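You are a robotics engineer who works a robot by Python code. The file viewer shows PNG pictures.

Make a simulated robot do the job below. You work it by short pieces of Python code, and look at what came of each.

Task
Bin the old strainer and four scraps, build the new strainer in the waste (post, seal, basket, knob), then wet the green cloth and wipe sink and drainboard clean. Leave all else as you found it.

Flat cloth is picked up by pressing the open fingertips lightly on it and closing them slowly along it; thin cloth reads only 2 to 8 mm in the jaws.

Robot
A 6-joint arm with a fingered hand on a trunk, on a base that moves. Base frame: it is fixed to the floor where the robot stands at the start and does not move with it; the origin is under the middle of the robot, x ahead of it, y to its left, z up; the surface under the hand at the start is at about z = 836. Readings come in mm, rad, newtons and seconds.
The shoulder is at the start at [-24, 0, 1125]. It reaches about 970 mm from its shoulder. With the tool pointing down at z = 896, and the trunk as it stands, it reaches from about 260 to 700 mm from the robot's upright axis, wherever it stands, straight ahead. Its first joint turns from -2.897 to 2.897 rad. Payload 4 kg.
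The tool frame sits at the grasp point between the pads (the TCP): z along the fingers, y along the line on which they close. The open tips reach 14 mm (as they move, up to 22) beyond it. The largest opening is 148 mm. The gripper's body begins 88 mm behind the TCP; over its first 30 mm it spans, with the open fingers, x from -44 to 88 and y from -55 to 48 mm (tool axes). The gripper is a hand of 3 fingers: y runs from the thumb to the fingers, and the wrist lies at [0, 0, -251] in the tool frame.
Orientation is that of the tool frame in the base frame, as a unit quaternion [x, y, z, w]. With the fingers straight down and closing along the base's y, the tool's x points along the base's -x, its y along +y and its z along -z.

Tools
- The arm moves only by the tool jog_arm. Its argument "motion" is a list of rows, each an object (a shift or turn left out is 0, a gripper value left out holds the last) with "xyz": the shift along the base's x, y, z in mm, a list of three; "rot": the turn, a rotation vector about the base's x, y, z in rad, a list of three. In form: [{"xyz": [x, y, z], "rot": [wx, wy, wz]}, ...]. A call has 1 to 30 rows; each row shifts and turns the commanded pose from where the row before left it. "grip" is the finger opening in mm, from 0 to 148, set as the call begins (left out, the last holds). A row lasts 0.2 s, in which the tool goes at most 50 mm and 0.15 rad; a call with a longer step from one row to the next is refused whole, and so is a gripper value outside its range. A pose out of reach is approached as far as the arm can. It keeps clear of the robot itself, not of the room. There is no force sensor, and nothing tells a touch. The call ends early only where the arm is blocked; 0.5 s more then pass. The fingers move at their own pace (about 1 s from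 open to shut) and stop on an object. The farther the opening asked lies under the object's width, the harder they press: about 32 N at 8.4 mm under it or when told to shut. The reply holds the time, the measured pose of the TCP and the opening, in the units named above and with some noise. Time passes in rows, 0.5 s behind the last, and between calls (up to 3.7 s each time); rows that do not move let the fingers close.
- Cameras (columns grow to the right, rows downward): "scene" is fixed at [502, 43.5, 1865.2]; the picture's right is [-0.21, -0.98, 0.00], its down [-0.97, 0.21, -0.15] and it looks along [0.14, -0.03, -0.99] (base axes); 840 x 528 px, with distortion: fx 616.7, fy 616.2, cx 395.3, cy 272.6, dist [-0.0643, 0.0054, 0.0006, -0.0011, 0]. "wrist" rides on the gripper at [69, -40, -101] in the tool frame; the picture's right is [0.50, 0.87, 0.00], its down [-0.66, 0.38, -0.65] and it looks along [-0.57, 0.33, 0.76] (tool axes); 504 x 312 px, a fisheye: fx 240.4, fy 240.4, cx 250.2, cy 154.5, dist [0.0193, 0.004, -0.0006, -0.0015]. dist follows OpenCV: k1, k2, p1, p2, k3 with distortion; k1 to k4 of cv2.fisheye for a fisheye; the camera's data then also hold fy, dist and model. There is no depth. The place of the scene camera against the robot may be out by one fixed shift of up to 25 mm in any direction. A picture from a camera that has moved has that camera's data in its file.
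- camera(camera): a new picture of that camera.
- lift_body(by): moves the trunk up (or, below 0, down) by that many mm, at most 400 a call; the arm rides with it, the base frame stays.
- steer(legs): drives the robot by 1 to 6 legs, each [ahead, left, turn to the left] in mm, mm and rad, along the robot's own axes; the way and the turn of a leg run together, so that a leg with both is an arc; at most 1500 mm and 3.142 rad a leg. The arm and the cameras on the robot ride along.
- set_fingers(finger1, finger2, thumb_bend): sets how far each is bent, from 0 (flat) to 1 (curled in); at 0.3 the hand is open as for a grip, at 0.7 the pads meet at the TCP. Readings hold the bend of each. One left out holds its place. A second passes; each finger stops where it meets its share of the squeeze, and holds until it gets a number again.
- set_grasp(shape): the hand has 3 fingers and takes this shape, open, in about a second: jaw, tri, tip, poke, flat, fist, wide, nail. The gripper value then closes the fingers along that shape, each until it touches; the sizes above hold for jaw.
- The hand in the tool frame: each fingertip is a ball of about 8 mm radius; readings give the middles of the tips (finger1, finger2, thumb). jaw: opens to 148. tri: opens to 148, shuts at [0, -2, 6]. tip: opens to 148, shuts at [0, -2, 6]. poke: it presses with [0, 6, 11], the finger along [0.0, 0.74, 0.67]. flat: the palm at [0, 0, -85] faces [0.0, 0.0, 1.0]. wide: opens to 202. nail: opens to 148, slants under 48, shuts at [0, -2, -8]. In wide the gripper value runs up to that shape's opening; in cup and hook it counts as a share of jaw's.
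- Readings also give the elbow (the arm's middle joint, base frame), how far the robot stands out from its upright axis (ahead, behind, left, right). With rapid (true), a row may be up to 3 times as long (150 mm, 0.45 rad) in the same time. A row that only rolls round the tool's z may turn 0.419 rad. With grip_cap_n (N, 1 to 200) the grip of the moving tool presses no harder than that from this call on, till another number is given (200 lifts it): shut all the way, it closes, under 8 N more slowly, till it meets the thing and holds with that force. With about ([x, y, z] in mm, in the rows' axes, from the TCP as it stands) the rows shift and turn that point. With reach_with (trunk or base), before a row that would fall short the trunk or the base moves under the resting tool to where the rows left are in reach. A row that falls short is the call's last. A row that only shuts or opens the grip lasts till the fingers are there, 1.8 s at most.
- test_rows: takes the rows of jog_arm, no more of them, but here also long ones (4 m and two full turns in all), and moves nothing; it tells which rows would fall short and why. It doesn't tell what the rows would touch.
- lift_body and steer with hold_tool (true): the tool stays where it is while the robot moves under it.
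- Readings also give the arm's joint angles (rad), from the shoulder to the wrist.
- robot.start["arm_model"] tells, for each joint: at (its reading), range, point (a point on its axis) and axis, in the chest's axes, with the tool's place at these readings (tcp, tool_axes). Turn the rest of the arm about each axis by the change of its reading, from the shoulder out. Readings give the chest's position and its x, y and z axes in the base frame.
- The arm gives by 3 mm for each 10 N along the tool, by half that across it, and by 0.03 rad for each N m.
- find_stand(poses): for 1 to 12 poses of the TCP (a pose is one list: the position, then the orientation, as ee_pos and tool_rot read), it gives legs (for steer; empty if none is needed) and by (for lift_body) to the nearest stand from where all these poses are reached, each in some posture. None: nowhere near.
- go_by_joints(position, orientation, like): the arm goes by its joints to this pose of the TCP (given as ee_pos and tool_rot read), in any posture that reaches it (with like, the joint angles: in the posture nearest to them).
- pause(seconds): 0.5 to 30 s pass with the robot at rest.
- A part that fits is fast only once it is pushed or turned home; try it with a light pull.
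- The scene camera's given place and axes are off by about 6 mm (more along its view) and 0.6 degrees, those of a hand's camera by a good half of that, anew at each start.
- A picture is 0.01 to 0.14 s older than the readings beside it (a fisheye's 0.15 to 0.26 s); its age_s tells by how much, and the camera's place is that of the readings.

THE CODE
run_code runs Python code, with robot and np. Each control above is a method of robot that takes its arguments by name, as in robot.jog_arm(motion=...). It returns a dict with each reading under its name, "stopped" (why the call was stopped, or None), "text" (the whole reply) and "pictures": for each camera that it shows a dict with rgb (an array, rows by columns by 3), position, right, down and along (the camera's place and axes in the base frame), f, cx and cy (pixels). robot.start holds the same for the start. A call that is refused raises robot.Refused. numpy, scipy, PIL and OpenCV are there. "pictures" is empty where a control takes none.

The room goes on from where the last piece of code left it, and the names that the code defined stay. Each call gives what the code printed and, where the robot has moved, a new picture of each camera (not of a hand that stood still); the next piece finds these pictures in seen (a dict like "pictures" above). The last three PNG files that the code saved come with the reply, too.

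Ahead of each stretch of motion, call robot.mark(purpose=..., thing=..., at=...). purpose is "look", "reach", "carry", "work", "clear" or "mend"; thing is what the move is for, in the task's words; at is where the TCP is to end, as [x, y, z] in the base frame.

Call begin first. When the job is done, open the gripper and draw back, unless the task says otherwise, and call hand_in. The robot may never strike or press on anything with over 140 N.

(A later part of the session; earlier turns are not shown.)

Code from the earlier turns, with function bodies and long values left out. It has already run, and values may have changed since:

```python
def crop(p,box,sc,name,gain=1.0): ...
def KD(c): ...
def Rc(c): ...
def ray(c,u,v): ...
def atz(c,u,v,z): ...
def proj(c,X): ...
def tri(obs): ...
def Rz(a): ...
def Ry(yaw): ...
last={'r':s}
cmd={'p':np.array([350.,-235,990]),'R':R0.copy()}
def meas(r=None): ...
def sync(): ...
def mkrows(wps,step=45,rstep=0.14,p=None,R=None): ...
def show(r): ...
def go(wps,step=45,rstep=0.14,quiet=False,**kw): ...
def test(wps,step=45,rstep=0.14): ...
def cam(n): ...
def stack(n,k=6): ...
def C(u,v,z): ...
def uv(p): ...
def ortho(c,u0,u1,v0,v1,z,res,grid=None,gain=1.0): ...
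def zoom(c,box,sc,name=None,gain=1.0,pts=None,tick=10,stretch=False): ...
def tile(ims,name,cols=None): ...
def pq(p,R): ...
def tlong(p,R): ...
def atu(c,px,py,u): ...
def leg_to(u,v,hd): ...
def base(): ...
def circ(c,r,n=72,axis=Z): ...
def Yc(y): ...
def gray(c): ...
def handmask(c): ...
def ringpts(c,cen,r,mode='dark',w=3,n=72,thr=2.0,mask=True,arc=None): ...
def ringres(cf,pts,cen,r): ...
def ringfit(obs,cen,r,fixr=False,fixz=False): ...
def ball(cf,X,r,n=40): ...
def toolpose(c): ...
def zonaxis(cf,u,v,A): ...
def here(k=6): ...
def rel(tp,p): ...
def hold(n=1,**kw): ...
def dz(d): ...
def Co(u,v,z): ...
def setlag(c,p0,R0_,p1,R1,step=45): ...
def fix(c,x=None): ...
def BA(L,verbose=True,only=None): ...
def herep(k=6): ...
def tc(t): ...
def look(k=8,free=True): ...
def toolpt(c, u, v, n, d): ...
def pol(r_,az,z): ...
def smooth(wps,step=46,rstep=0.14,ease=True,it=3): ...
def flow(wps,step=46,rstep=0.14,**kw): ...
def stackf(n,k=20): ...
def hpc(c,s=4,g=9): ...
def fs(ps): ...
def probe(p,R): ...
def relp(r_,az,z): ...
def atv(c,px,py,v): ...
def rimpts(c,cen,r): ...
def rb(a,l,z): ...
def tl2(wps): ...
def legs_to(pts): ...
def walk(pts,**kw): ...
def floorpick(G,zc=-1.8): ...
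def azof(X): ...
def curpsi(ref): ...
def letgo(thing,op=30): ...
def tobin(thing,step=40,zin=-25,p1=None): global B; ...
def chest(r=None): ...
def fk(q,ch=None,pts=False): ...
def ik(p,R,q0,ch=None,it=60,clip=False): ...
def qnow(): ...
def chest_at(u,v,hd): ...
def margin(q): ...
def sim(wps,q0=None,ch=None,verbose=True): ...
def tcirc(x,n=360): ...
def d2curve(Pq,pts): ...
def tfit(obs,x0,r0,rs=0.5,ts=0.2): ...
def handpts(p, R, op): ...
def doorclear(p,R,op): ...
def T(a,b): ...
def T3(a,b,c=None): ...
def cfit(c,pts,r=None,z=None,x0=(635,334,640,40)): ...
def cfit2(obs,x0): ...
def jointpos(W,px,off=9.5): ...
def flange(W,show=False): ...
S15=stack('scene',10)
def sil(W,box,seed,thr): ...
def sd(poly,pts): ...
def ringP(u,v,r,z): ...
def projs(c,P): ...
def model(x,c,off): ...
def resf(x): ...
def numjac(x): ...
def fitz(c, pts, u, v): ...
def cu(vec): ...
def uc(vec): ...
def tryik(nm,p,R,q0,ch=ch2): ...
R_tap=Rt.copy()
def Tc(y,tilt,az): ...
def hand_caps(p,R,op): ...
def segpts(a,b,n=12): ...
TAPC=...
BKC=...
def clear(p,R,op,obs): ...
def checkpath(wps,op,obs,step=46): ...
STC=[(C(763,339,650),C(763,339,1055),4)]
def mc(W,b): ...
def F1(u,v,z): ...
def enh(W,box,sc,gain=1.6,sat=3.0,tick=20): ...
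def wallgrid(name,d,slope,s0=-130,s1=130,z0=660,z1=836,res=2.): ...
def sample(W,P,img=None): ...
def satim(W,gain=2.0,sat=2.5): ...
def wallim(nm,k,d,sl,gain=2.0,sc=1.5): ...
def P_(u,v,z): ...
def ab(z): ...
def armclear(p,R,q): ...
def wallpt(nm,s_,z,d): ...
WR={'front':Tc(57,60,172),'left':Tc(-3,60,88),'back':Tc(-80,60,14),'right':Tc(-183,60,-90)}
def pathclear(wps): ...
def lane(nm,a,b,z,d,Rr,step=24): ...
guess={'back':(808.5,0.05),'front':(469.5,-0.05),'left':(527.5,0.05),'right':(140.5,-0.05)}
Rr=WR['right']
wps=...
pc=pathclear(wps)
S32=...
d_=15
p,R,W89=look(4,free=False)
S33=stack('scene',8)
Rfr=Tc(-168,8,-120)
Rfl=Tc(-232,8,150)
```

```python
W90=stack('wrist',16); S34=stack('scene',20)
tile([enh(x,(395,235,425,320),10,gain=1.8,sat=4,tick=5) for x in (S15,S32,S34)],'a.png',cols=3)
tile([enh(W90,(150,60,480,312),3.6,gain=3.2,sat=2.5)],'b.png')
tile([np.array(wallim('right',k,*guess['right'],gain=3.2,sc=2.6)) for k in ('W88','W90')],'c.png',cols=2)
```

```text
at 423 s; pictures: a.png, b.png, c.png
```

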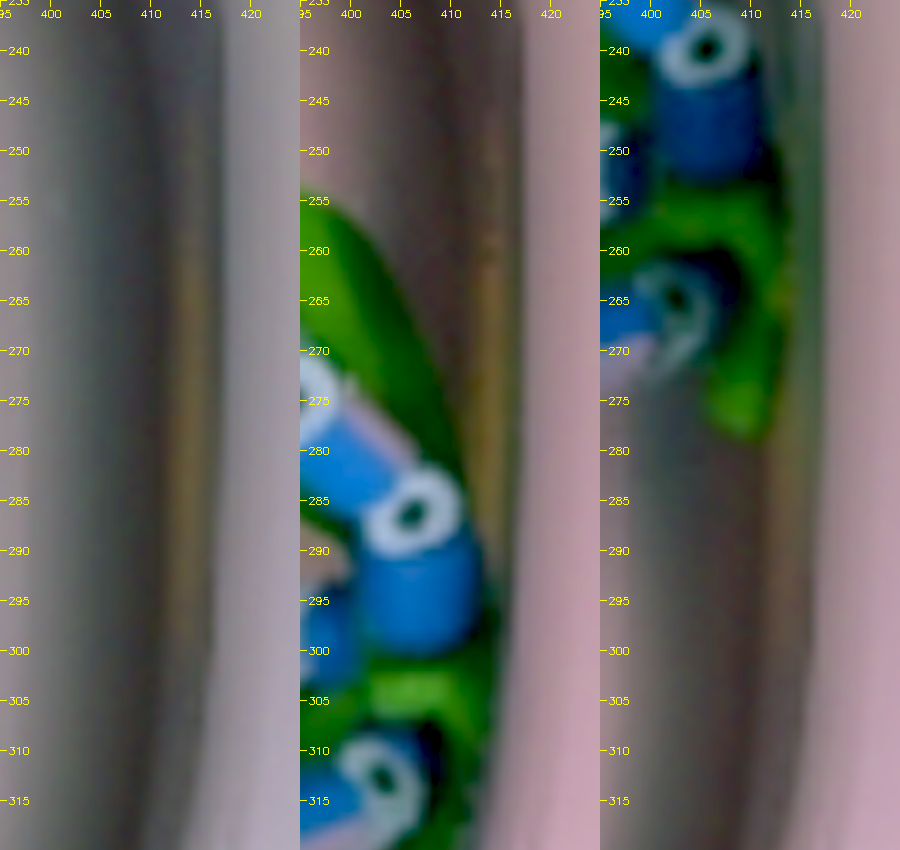

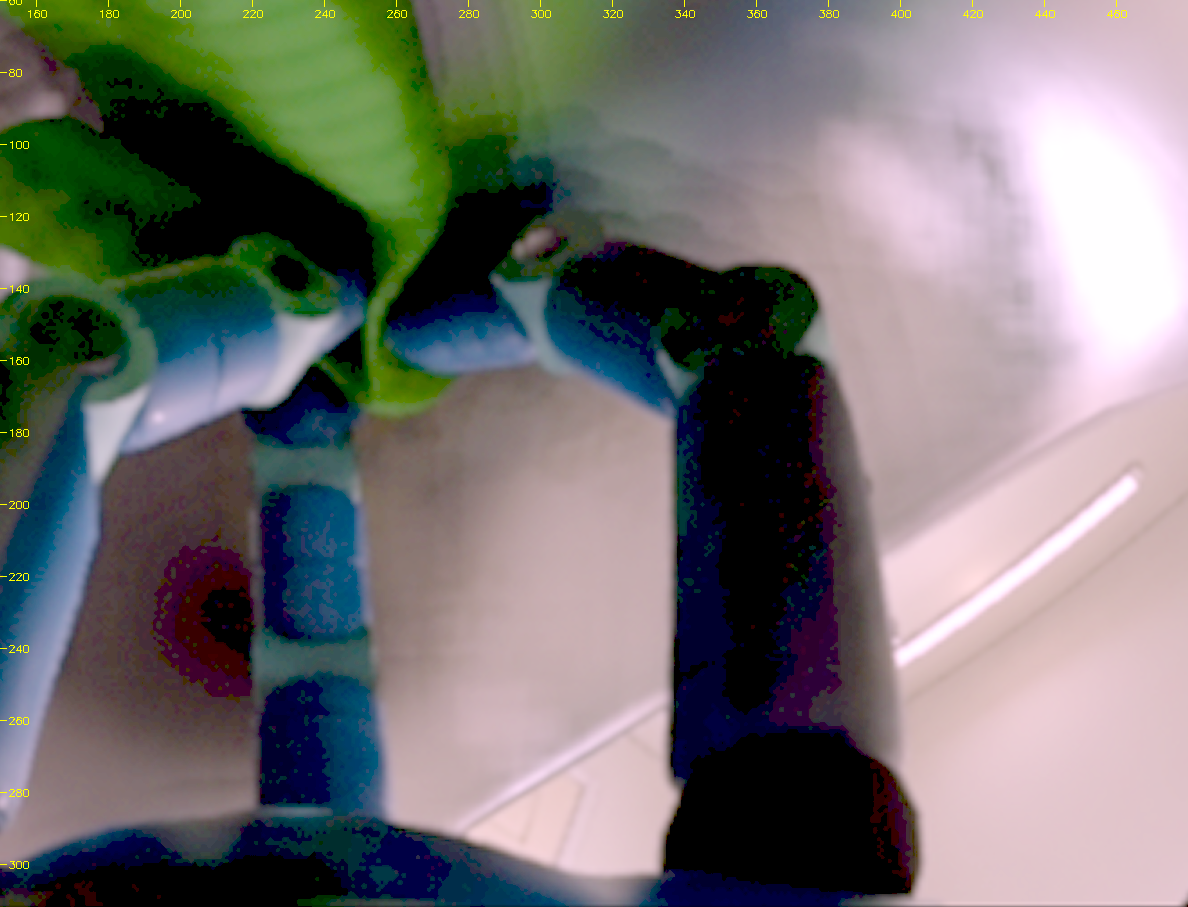

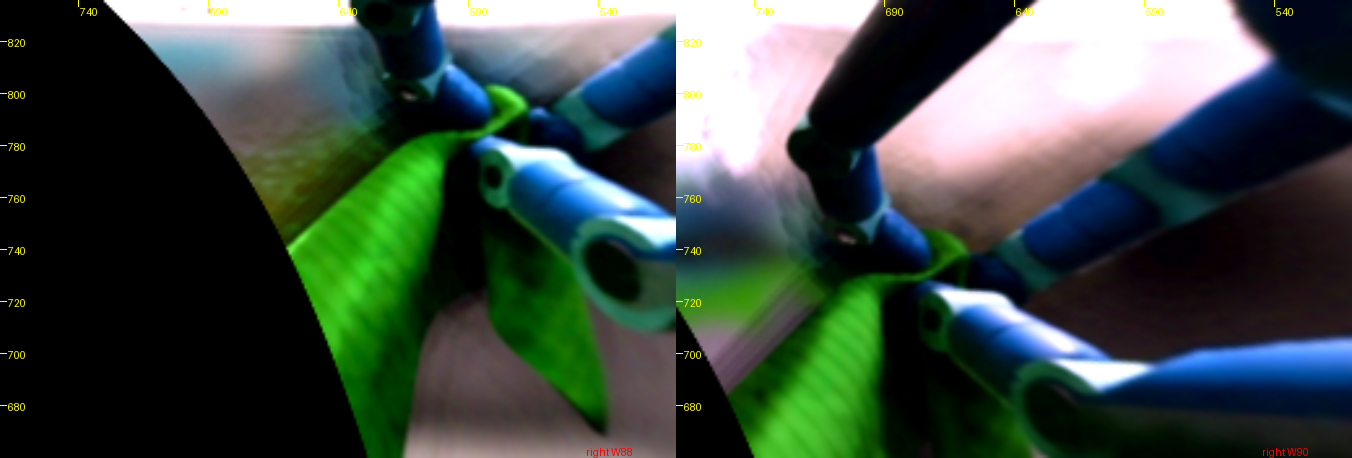

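```python
Rfr=Tc(-175,8,-100); Rfl=Yc(-235)
wps=[(C(685,190,728),Tc(-181,48,-92),22),(C(684,210,712),Tc(-177,18,-96)),(C(684,210,680),Rfr,14)]
sim(wps); pc=pathclear(wps); print(pc)
if min([v_ for k,v_ in pc if k!='dist']+[99])>8:
    robot.mark(purpose='carry',thing='green cloth to the floor of the sink',at=[float(x) for x in C(684,210,667)])
    flow(wps,quiet=True)
    p,R,W91=look(3)
    go([(tc(C(684,210,664)),Rfr,5)],quiet=True)
    p,R,W92=look(3,free=False); print('give',p[2]-664, last['r']['opening'], last['r']['fingertips'])
    tile([enh(x,(0,0,504,312),1.7,gain=2.4,sat=2) for x in (W91,W92)],'b.png',cols=2)
```

```text
rows 9 maxerr 0.0 min margin [0.95, 0.77, 1.22, 1.78, 0.97, 0.55] max dq [0.04, 0.05, 0.04, 0.19, 0.08, 0.21] end [1.91, 1.2, 0.0, 1.26, 0.05, 0.73, 1.24]
[('dist', 5), ('cam', 21), ('cam', 23), ('cam', 24), ('cam', 25), ('cam', 26), ('cam', 27), ('cam', 27)]
at [684.7  212.46 678.07] off [-1.24 -2.24  1.93]
at [685.69 210.04 667.75] off [-1.24 -2.24  1.93]
give 3.7473340604991563 3.0 [[5.7, 13.0, -3.1], [-15.1, 1.3, 5.6], [0.3, -0.1, 6.0]]
at 427 s; pictures: scene, wrist, b.png
```

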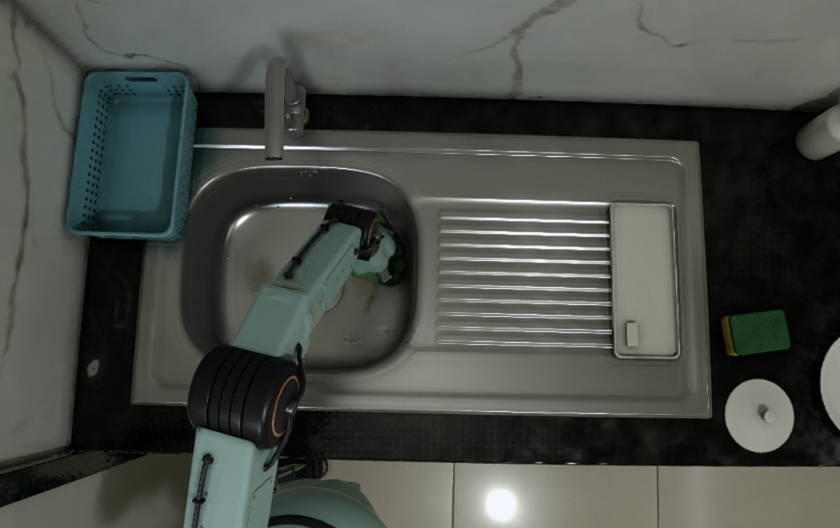

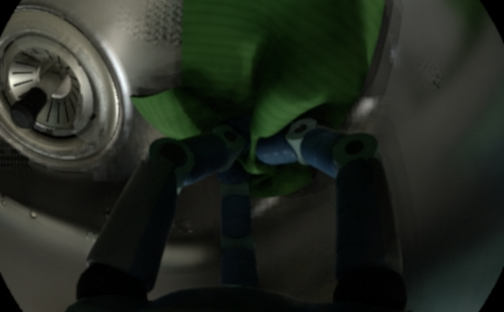

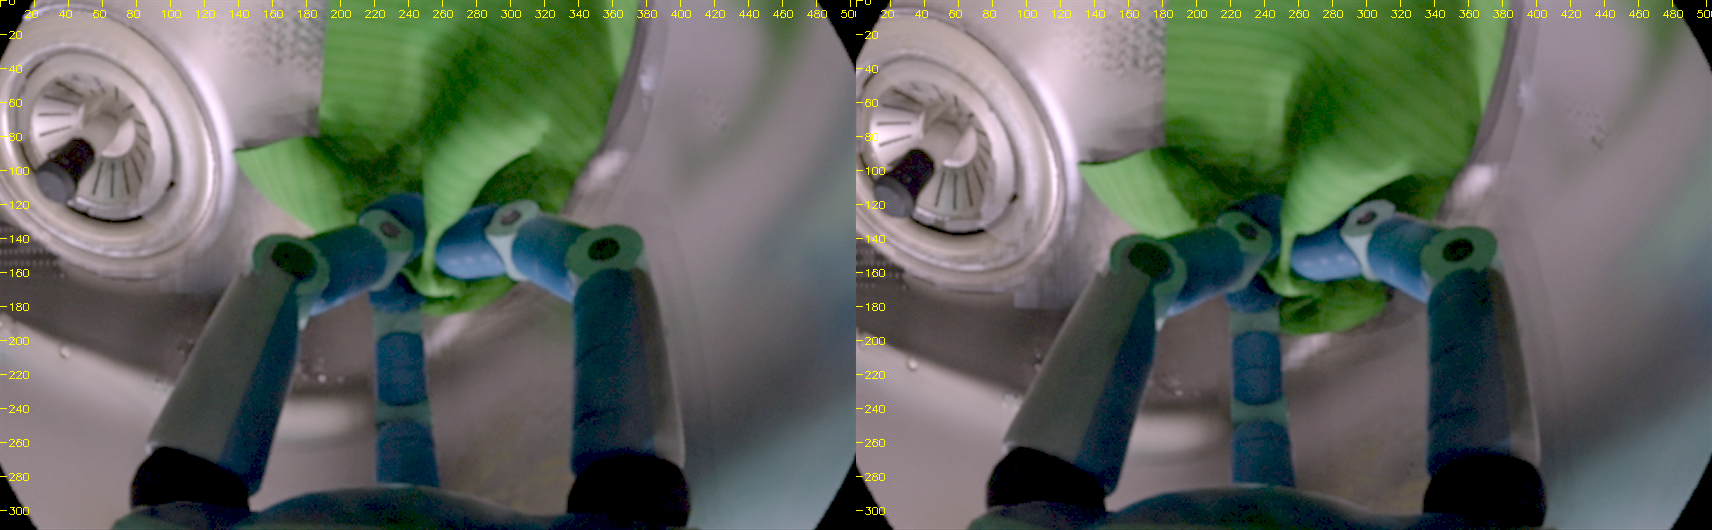

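```python
W93=stack('wrist',20)
tile([np.array(wallim('right',k,*guess['right'],gain=3.0,sc=3)) for k in ('W93','W70')],'a.png',cols=2)
tile([enh(W93,(230,180,420,312),5,gain=3.2,sat=2.5,tick=10)],'b.png')
```

```text
at 427 s; pictures: a.png, b.png
```

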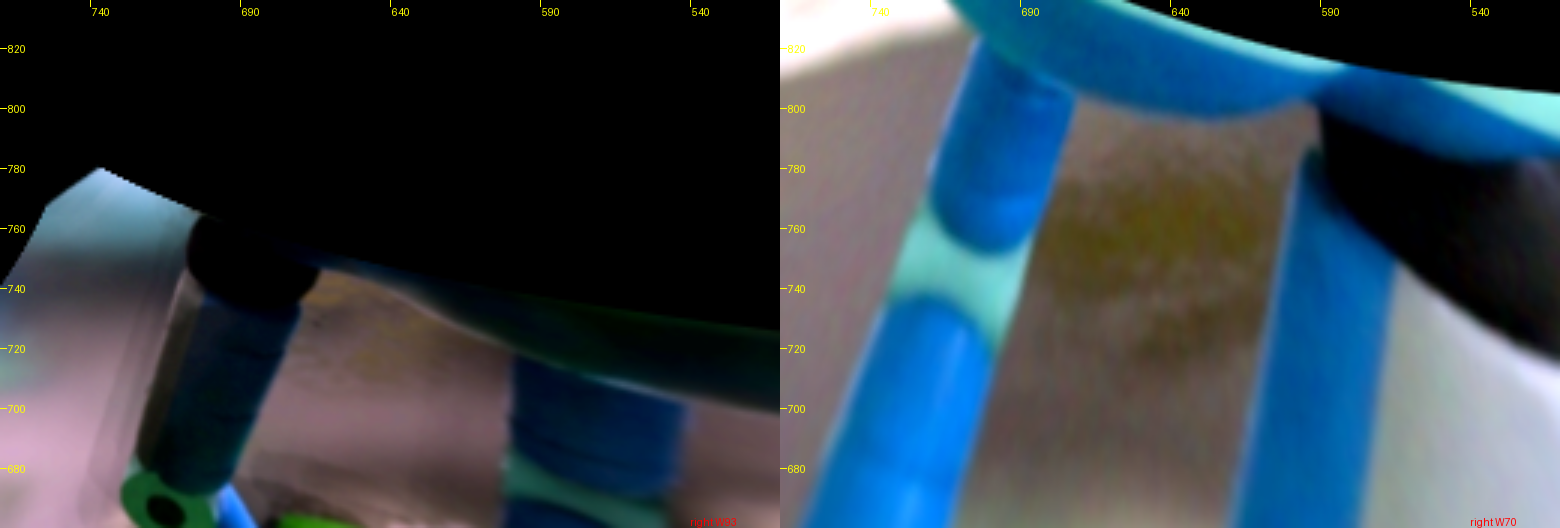

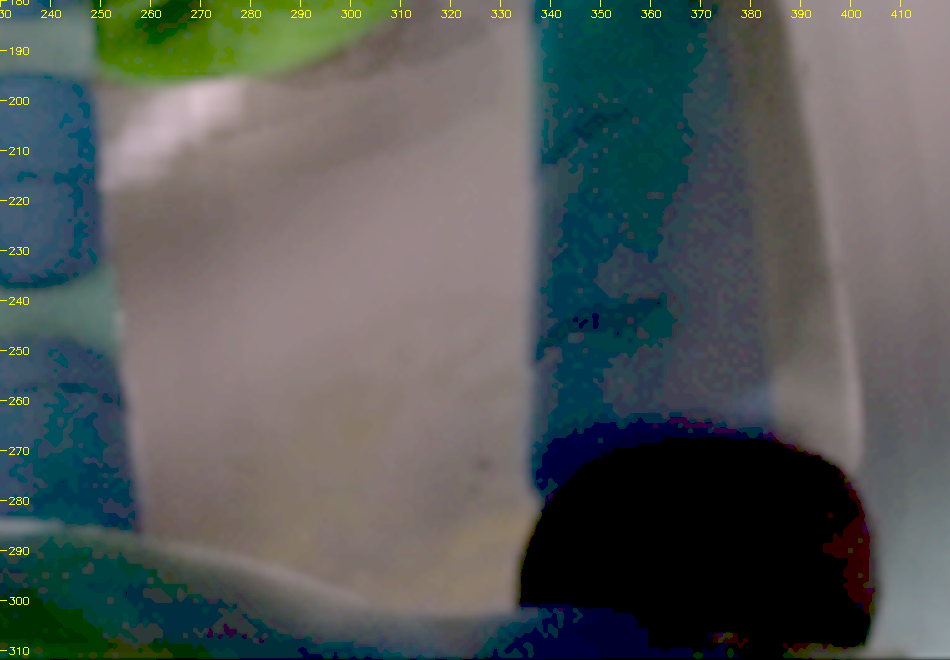

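```python
robot.mark(purpose='work',thing='wipe the floor of the sink',at=[float(x) for x in C(684,246,667)])
go([(P_(582,212,664),Rfr,26),(P_(582,244,663.5),Rfr,26),(P_(686,246,663.5),Rfr,26)])
p,R,W94=look(8,free=False); print('give',p[2]-663.5, last['r']['opening'], last['r']['fingertips'])
S35=stack('scene',12)
tile([enh(x,(330,180,440,390),4.5) for x in (S15,S35)],'a.png',cols=2)
tile([np.array(wallim('right',k,*guess['right'],gain=3.0,sc=3)) for k in ('W94',)],'c.png',cols=1)
tile([enh(W94,(0,0,504,312),2.4,gain=2.6,sat=2.5)],'b.png')
```

```text
t 429.3 pos [723.2  81.4 667.1] err [0.46 0.15 1.67] rerr [-0.12  0.14 -0.13] open 3.0 stopped None 
   q [1.847, 1.213, 0.0, 1.271, 0.054, 0.717, 1.3] base [179.8, 397.5, 1.478] trunk [-187.0, 130.0] elbow [519.5, 248.9, 1148.9]
at [685.77 245.61 665.53] off [-1.24 -2.24  1.93]
give 2.030951103500911 3.0 [[4.2, 13.3, -3.0], [-15.1, 1.3, 5.6], [0.3, -0.1, 6.0]]
at 430 s; pictures: scene, wrist, a.png, c.png, b.png
```

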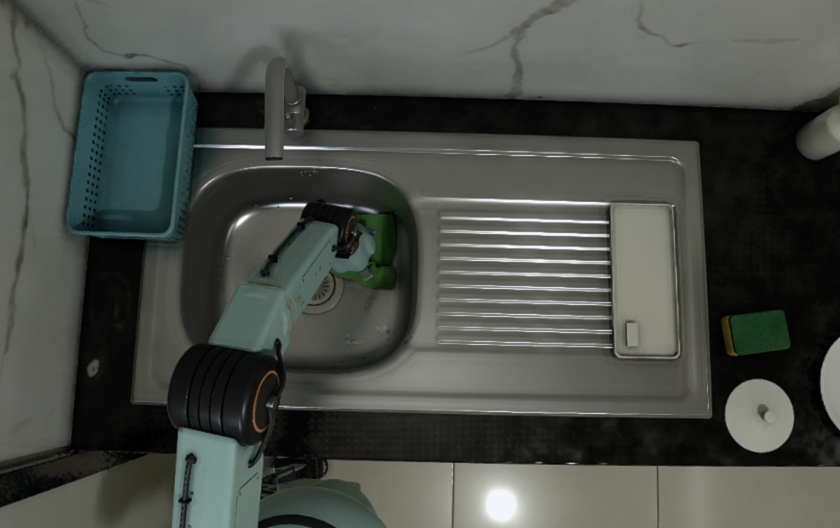

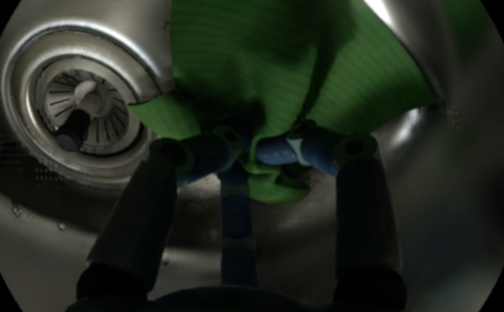

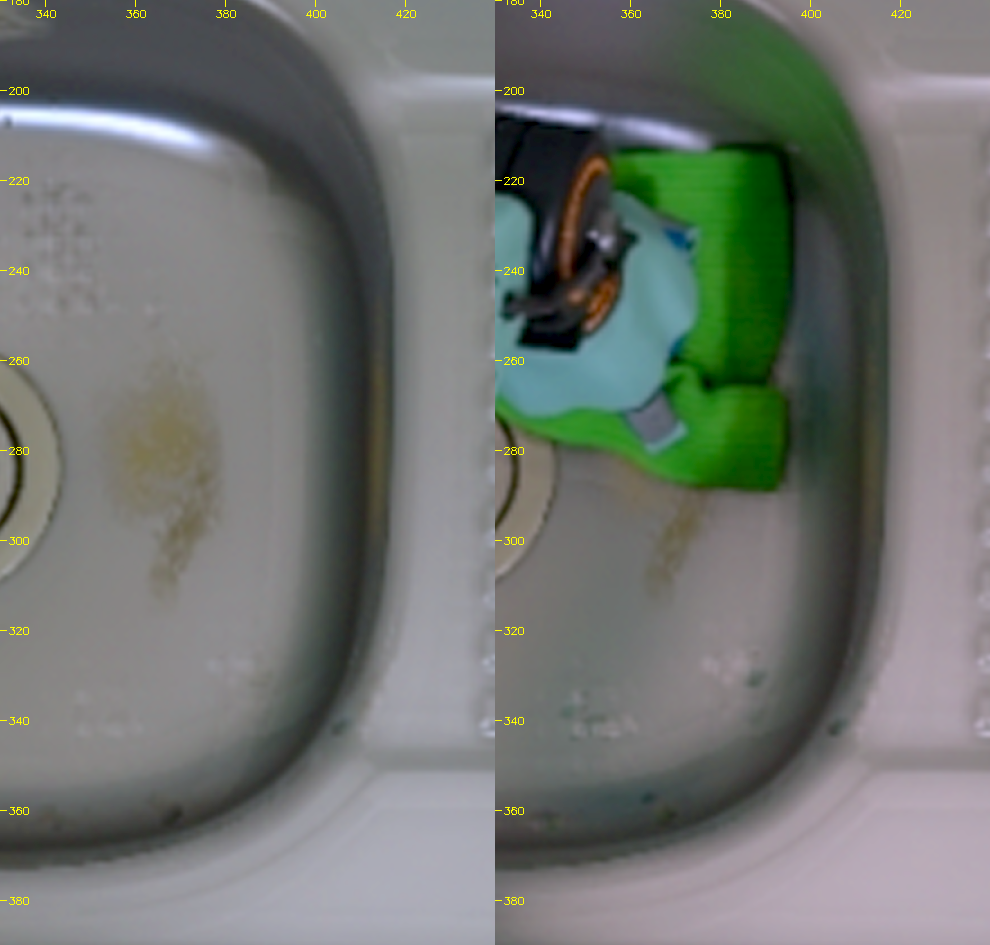

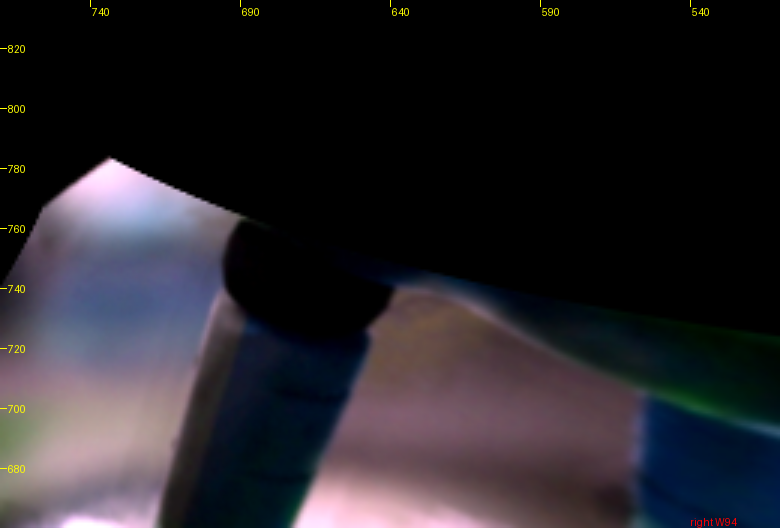

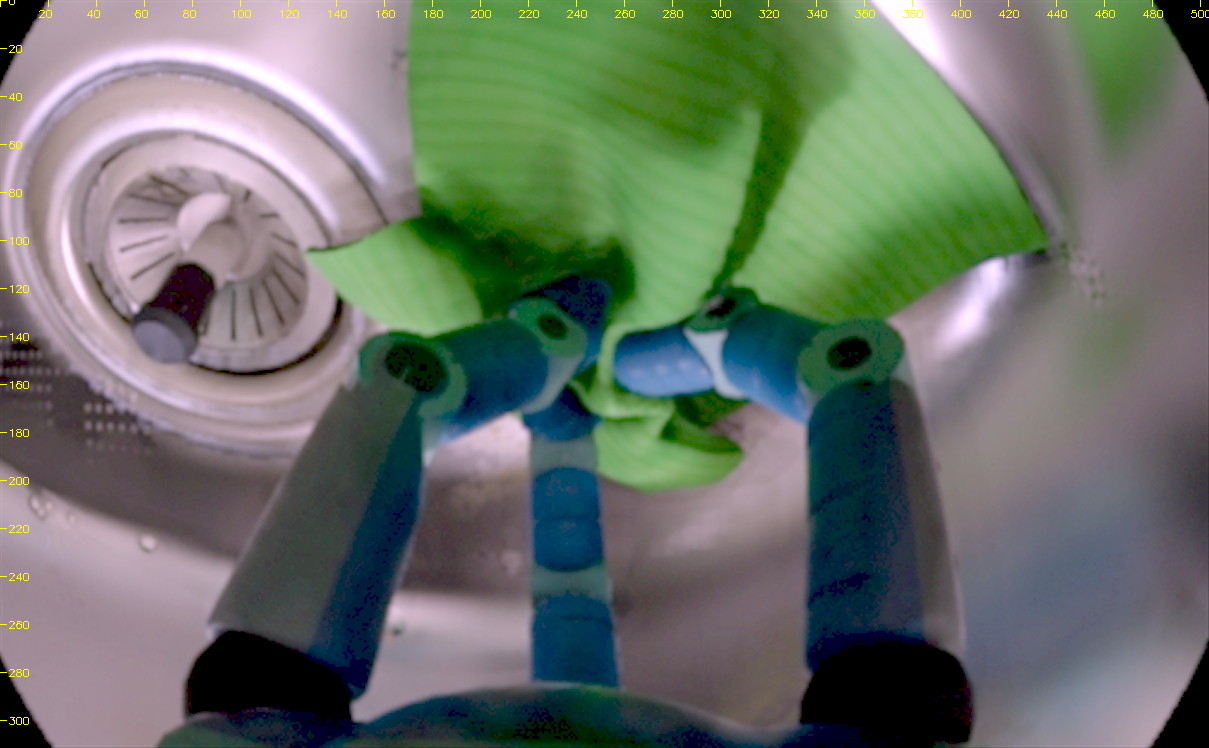

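```python
tips=np.array(last['r']['fingertips']); f2=tips[1]
def F2(u,v,z,Rq=R_tap): return C(u,v,z)-Rq@f2
for q in [(860,372,940),(860,356,938),(860,329,936)]:
    p_=F2(*q); print(uv(p_),[uv(p_+R_tap@t) for t in tips],clear(p_,R_tap,10,TAPC),clear(p_,R_tap,10,BKC))
wps=[(C(670,255,720),Yc(-170),25),(C(630,320,850),Yc(-140)),(C(680,430,975),Tc(-112,22,-59)),(F2(825,405,975),R_tap),(F2(858,374,942),R_tap,22)]
sim(wps); print(pathclear(wps))
```

```text
[858.47 387.02 934.25] [array([870.15, 394.03, 938.5 ]), array([860., 372., 940.]), array([860.59, 383.61, 929.79])] (np.float64(27.5), (0, 4)) (np.float64(-8.0), (10, 0))
[858.47 371.02 932.25] [array([870.15, 378.03, 936.5 ]), array([860., 356., 938.]), array([860.59, 367.61, 927.79])] (np.float64(16.5), (0, 4)) (np.float64(-0.9), (10, 0))
[858.47 344.02 930.25] [array([870.15, 351.03, 934.5 ]), array([860., 329., 936.]), array([860.59, 340.61, 925.79])] (np.float64(4.0), (3, 4)) (np.float64(22.2), (10, 0))
rows 19 maxerr 0.0 min margin [0.95, 0.85, 0.72, 2.22, 0.9, 1.7] max dq [0.06, 0.11, 0.15, 0.12, 0.04, 0.11] end [1.51, 1.08, 0.0, 0.76, -0.63, 1.1, 0.45]
[('cam', 36), ('cam', 55), ('wtap', 43), ('wtap', 32), ('wtap', 28), ('wtap', 33), ('tap', 52), ('tap', 50), ('tap', 55), ('tap', 61), ('tap', 59), ('tap', 55), ('tap', 41), ('tap', 23), ('tap', 1), ('tap', -7)]
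at 430 s; pictures: none, as the robot has not moved
```

```python
def reach_(p_,Rq): 
    q,e=ik(p_,Rq,np.array([1.5,1.05,0,0.8,-0.6,1.1,0.45])); return round(q[3],2),round(e,1)
for ps,tl,az in [(-89,40,-59),(-82,42,-52),(-76,42,-46),(-76,45,-46),(-95,42,-50)]:
    Rq=Tc(ps,tl,az); o=[]
    for q in [(848,378,962),(859,362,941),(860,329,936)]:
        p_=F2(*q,Rq); o.append((float(clear(p_,Rq,10,TAPC[:4])[0]),float(clear(p_,Rq,10,TAPC[4:])[0]),float(clear(p_,Rq,10,BKC)[0]),float(clear(p_,Rq,10,STC)[0])))
    print(ps,tl,az,o,reach_(p_,Rq))
```

```text
-89 40 -59 [(41.3, 52.6, 22.3, 60.3), (23.7, 24.0, 9.7, 50.7), (16.2, 5.5, 29.3, 28.1)] (np.float64(0.75), np.float64(0.0))
-82 42 -52 [(42.1, 51.6, 20.5, 52.2), (24.4, 23.0, 10.6, 42.7), (18.7, 5.2, 35.4, 21.0)] (np.float64(0.95), np.float64(0.0))
-76 42 -46 [(42.7, 51.2, 25.0, 45.0), (25.0, 22.6, 17.8, 35.8), (18.6, 5.6, 44.7, 14.7)] (np.float64(1.07), np.float64(0.0))
-76 45 -46 [(42.7, 50.1, 17.6, 45.2), (24.9, 21.6, 12.6, 36.1), (20.1, 4.7, 41.8, 14.5)] (np.float64(1.11), np.float64(0.0))
-95 42 -50 [(40.4, 51.7, 20.3, 61.7), (23.4, 23.2, 7.6, 52.1), (13.7, 8.5, 27.4, 28.4)] (np.float64(0.97), np.float64(0.0))
at 430 s; pictures: none, as the robot has not moved
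```

```python
Ro=Tc(-79,42,-48)
wps=[(C(670,255,720),Yc(-170),25),(C(630,320,850),Yc(-140)),(C(680,410,975),Tc(-108,22,-52)),(F2(815,392,985,Ro),Ro),(F2(848,376,960,Ro),Ro,25),(F2(858,364,943,Ro),Ro,14)]
sim(wps); pc=pathclear(wps); print(pc)
if min([v_ for k,v_ in pc if k!='dist']+[99])>10:
    robot.mark(purpose='reach',thing='tap lever (to wet the cloth again)',at=[float(x) for x in F2(858,364,943,Ro)])
    flow(wps)
    p,R,W95=look(4); S36=stack('scene',12)
    print(last['r']['opening'], last['r']['fingertips'], [uv(p+R@np.array(t)) for t in last['r']['fingertips']])
    tile([enh(S36,(170,80,440,390),3.6)],'a.png')
    zoom(W95,(130,10,380,230),4,'b.png',tick=10,gain=1.6)
```

```text
rows 21 maxerr 0.0 min margin [0.95, 0.85, 0.93, 2.26, 1.12, 1.7] max dq [0.06, 0.09, 0.08, 0.09, 0.04, 0.11] end [1.56, 0.96, 0.0, 1.0, -0.58, 0.85, 0.31]
[('cam', 36), ('cam', 55), ('wtap', 43), ('wtap', 32), ('wtap', 28), ('wtap', 33), ('tap', 51), ('tap', 57), ('tap', 60), ('tap', 64), ('tap', 53), ('tap', 40), ('tap', 37), ('tap', 41), ('tap', 35), ('tap', 21), ('tap', 14)]
t 433.8 pos [917.5 175.9 938.8] err [0.04 1.28 0.75] rerr [0.01 0.01 0.07] open 2.0 stopped None 
   q [1.557, 0.951, 0.0, 1.004, -0.578, 0.857, 0.309] base [179.8, 397.5, 1.478] trunk [-187.0, 130.0] elbow [504.8, 362.8, 1215.0]
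at [855.04 380.65 937.39] off [-1.76 -1.53  0.66]
2.0 [[-0.8, 17.2, -3.8], [-15.7, -2.9, 5.2], [0.0, 3.2, 3.7]] [array([868.71, 386.89, 946.62]), array([855.5 , 364.38, 941.52]), array([859.56, 379.75, 935.75])]
at 434 s; pictures: scene, wrist, a.png, b.png
```

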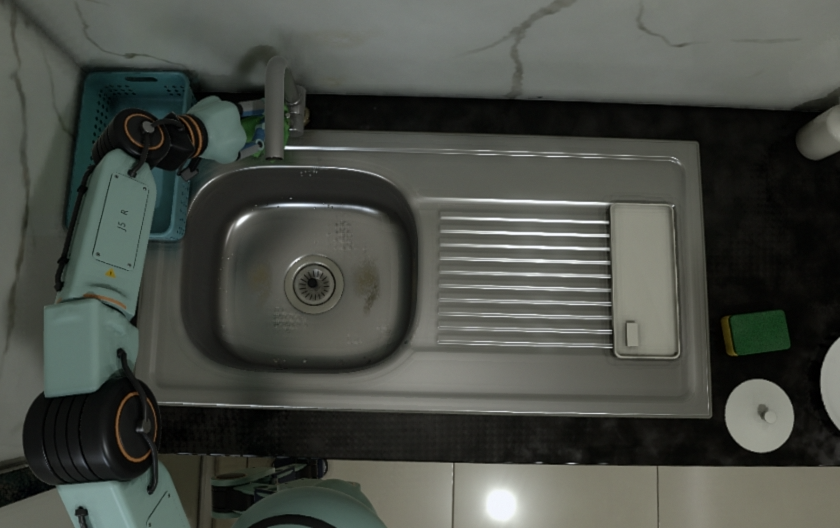

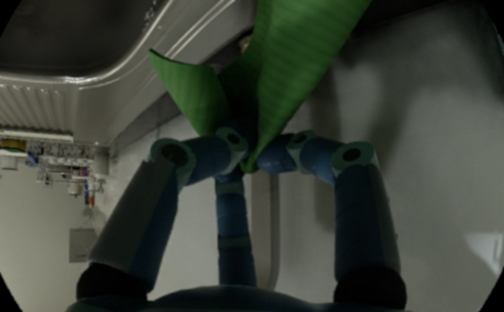

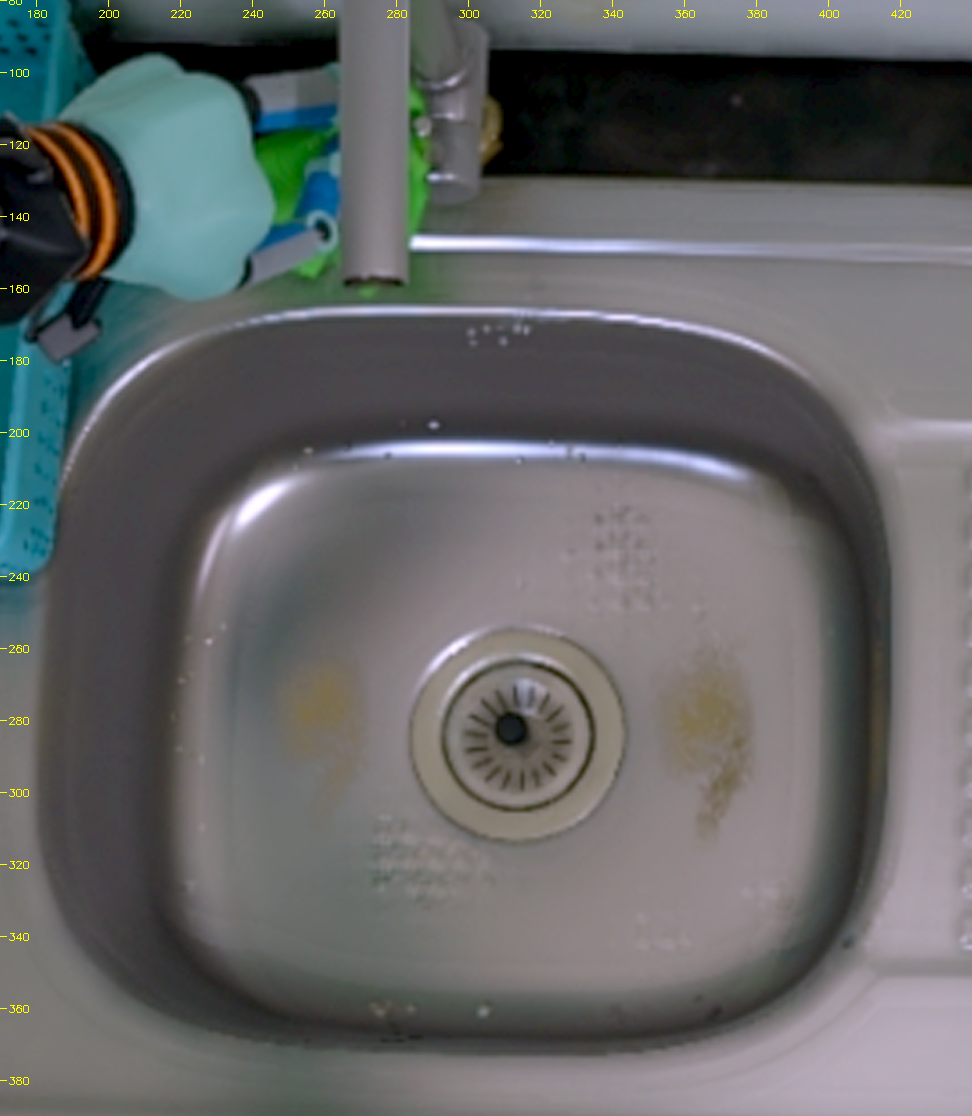

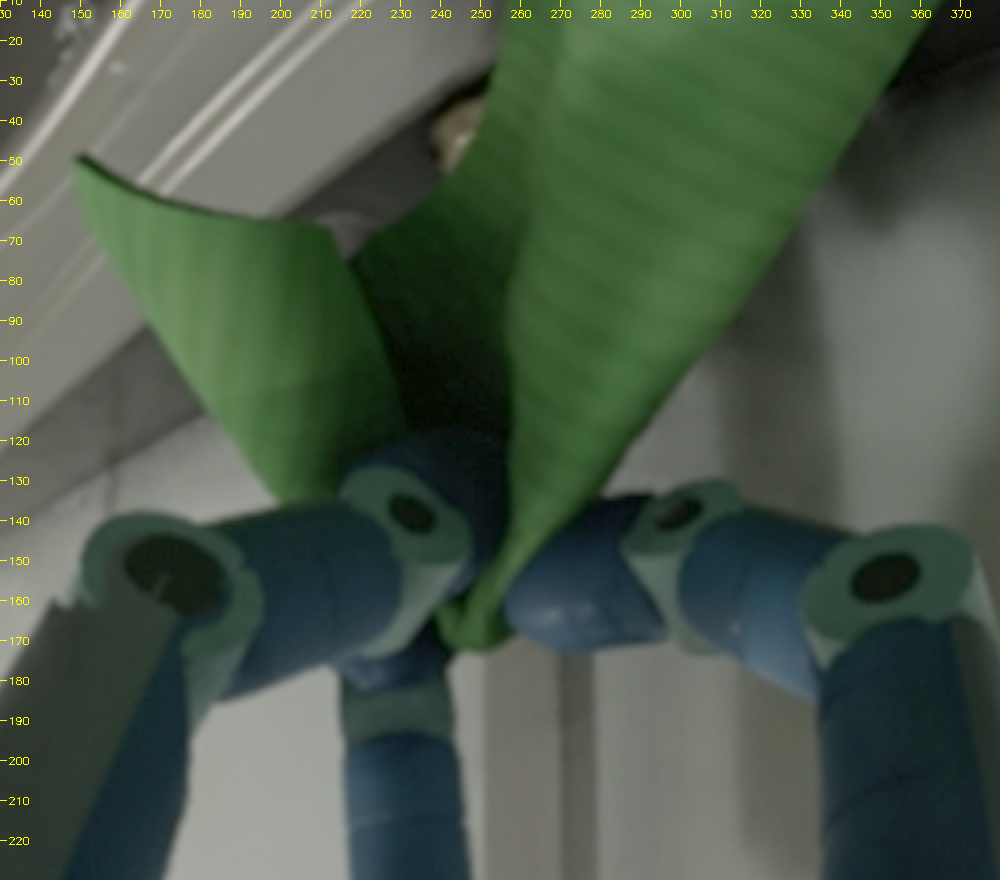

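```python
f2=np.array(last['r']['fingertips'][1]); print(last['r']['bend'])
robot.mark(purpose='work',thing='tap lever',at=[float(x) for x in F2(860,330,937,Ro)])
go([(tc(F2(860,356,939,Ro)),Ro,9),(tc(F2(860,330,937,Ro)),Ro,6)])
p,R,W96=look(2,free=False); S37=stack('scene',3)
print(last['r']['opening'], last['r']['fingertips'], [uv(p+R@np.array(t)) for t in last['r']['fingertips']])
zoom(S37,(220,60,360,240),5,'a.png',tick=10,gain=1.5)
```

```text
[0.73, 0.68, 0.7]
t 436.0 pos [915.4 143.3 934.1] err [1.35 3.2  0.58] rerr [0.01 0.01 0.07] open 2.1 stopped None 
   q [1.606, 0.963, 0.0, 1.012, -0.572, 0.81, 0.272] base [179.8, 397.5, 1.478] trunk [-187.0, 130.0] elbow [505.5, 351.7, 1218.6]
at [859.5  347.72 932.91] off [-1.76 -1.53  0.66]
2.1 [[-0.8, 17.2, -3.8], [-15.7, -2.9, 5.2], [0.0, 3.2, 3.7]] [array([873.14, 353.98, 942.16]), array([859.99, 331.45, 937.04]), array([864.03, 346.82, 931.27])]
at 437 s; pictures: scene, wrist, a.png
```

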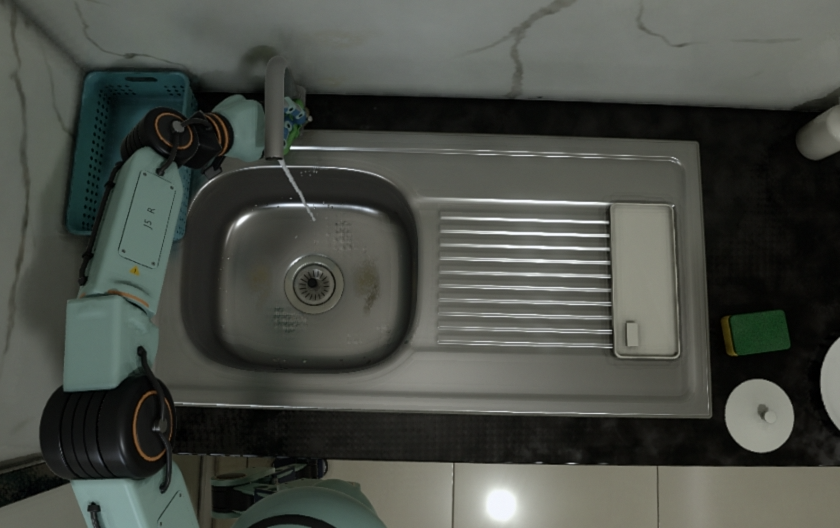

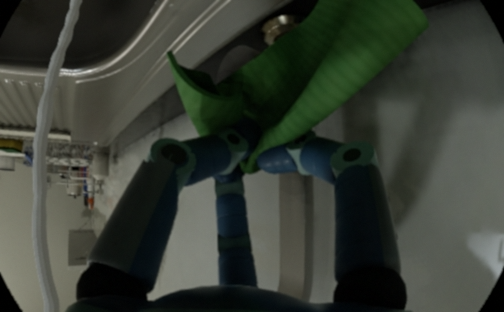

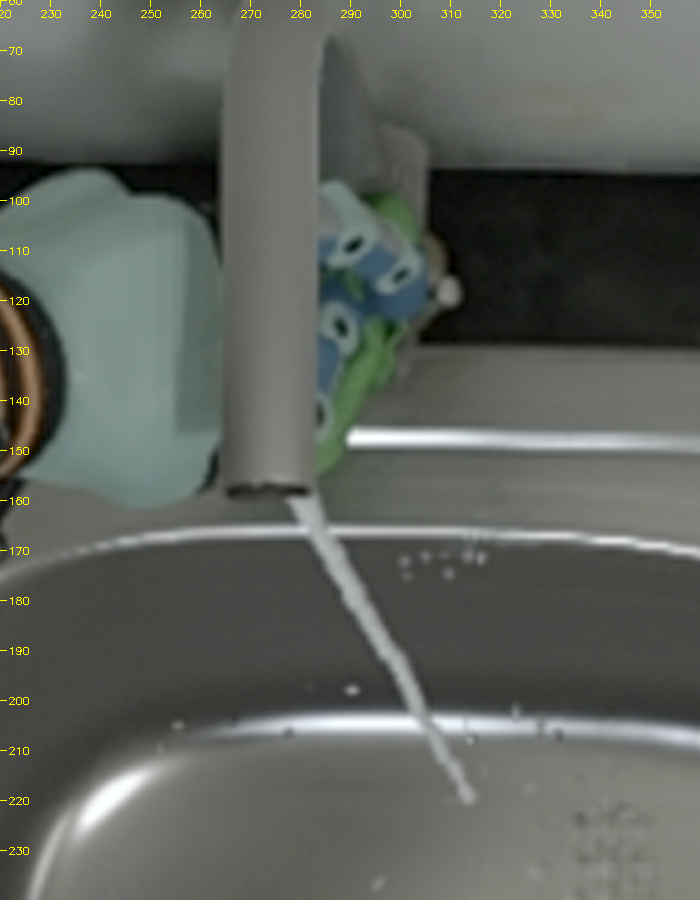

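```python
p0=cmd['p']; zo=Ro[:,2]
Rw=Tc(-115,38,55)
wps=[(p0+cu([-12,28,22]),Ro,18),(C(800,420,985),Tc(-85,34,-48)),(C(710,430,960),Tc(-98,14,-30)),(C(665,350,910),Tc(-108,20,55)),(C(700,290,870),Rw),(C(744,322,862),Rw,14)]
sim(wps); pc=pathclear(wps); print(pc); print([float(clear(x[0],x[1],10,STC)[0]) for x in smooth(wps)])
if min([v_ for k,v_ in pc[1:] if k!='dist']+[99])>8:
    robot.mark(purpose='work',thing='green cloth (wet it under the tap)',at=[float(x) for x in C(744,322,862)])
    flow(wps)
    p,R,W97=look(2); S38=stack('scene',2)
    print(last['r']['opening'], last['r']['fingertips'])
    zoom(S38,(240,120,420,300),4,'a.png',tick=10,gain=1.5)
    zoom(W97,(0,0,504,312),2.4,'b.png',tick=20,gain=1.3)
```

```text
rows 19 maxerr 0.0 min margin [0.74, 1.1, 0.93, 1.82, 1.02, 2.34] max dq [0.08, 0.08, 0.1, 0.16, 0.05, 0.14] end [2.04, 0.94, 0.0, 1.4, 1.04, 0.97, -0.55]
[('tap', 22), ('tap', 33), ('tap', 43), ('tap', 46), ('tap', 48), ('tap', 46), ('tap', 45), ('tap', 35), ('tap', 35), ('tap', 48), ('tap', 73), ('tap', 86), ('tap', 71), ('dist', 57)]
[24.1, 44.0, 55.7, 47.3, 42.3, 41.4, 44.1, 52.7, 56.9, 52.2, 44.7, 43.3, 20.3, -0.3]
t 439.7 pos [798.7 145.9 861.1] err [ 0.95  1.6  -0.9 ] rerr [0.14 0.07 0.14] open 2.1 stopped None 
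   q [2.033, 0.941, 0.0, 1.412, 1.049, 0.969, -0.553] base [179.8, 397.5, 1.478] trunk [-187.0, 130.0] elbow [454.0, 223.4, 1247.5]
at [744.24 322.75 861.11] off [-0.4  -0.67  0.89]
2.1 [[-0.6, 16.3, -3.1], [-15.7, -2.9, 5.2], [-1.2, 2.6, 4.0]]
at 440 s; pictures: scene, wrist, a.png, b.png
```

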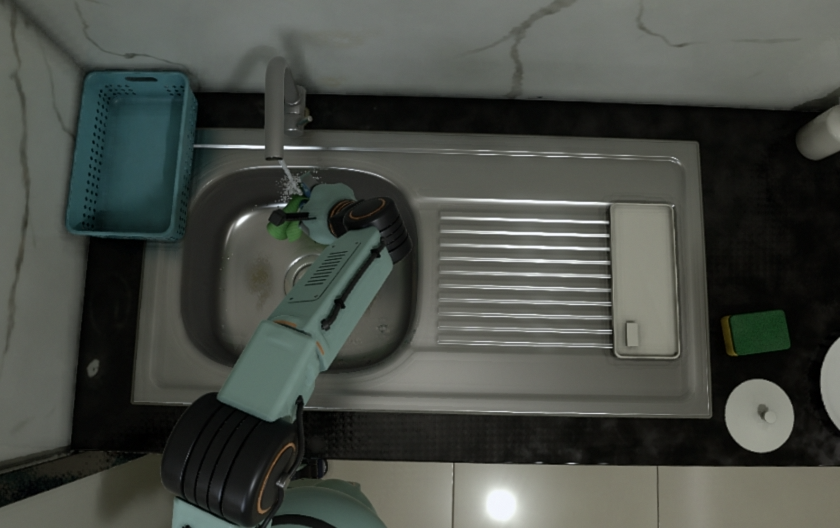

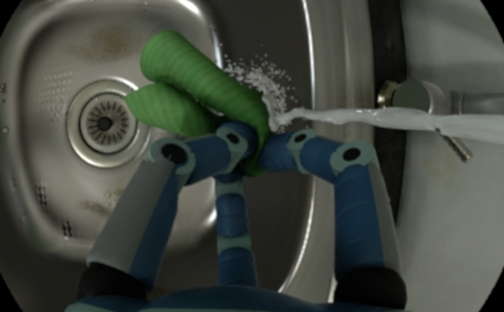

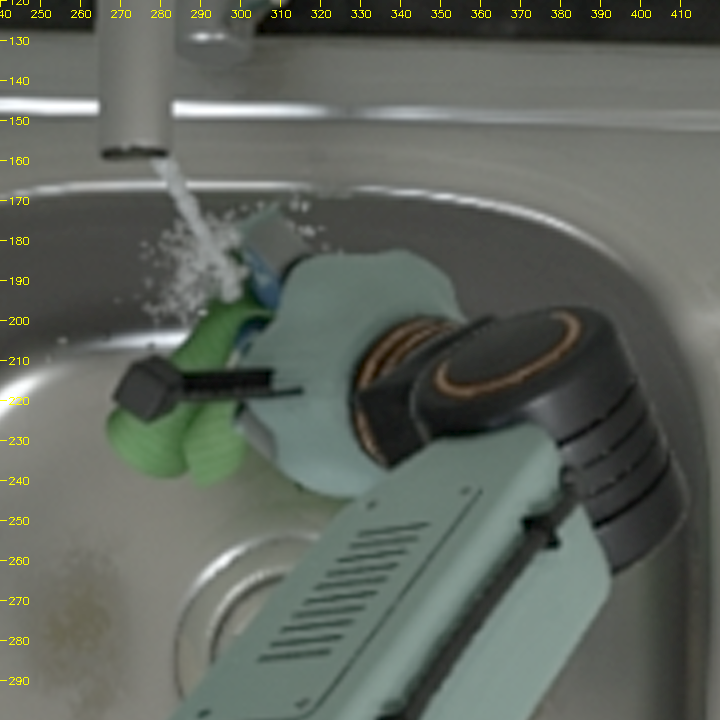

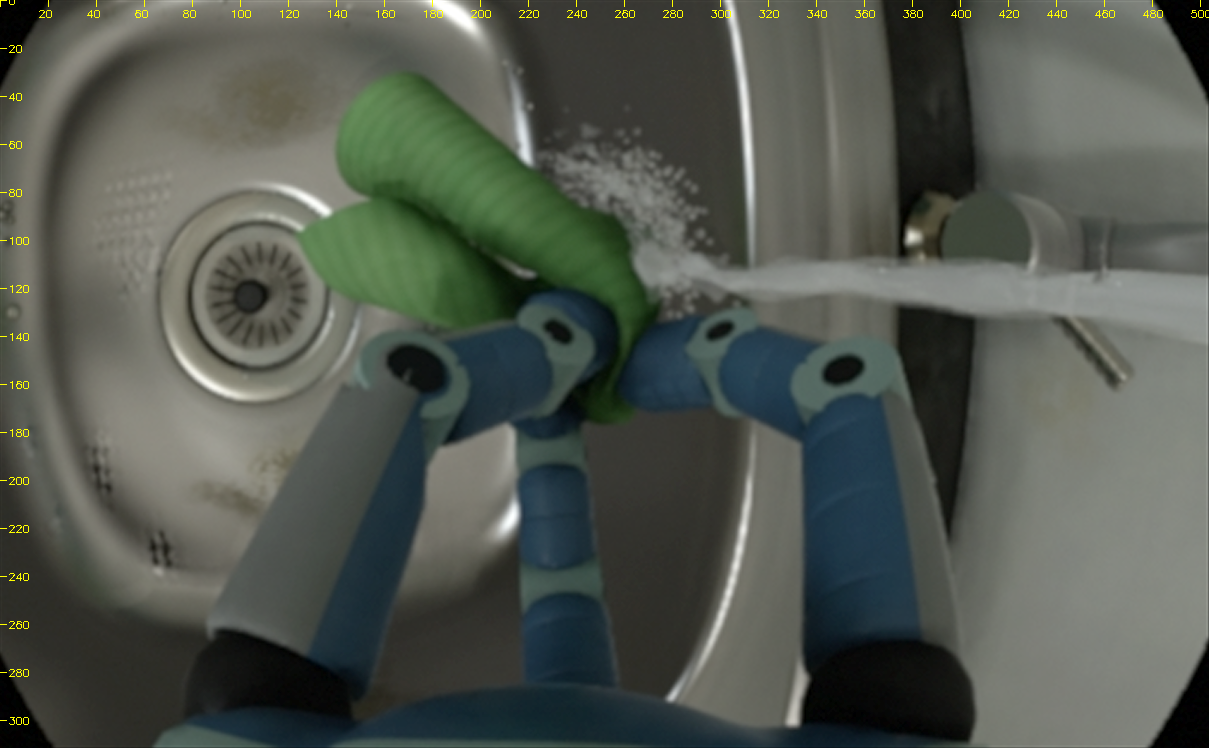

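```python
go([(C(752,305,830),Tc(-115,42,55),20)],quiet=True)
r=robot.pause(seconds=1.0); last['r']=r
W98=cam('wrist'); S39=cam('scene')
print(last['r']['opening'], last['r']['fingertips'])
zoom(S39,(240,120,420,300),4,'a.png',tick=10,gain=1.5)
zoom(W98,(0,0,504,312),2.4,'b.png',tick=20,gain=1.3)
```

```text
2.1 [[-0.6, 16.3, -3.1], [-15.3, -2.9, 4.9], [-1.2, 2.6, 4.0]]
at 446 s; pictures: scene, wrist, a.png, b.png
```

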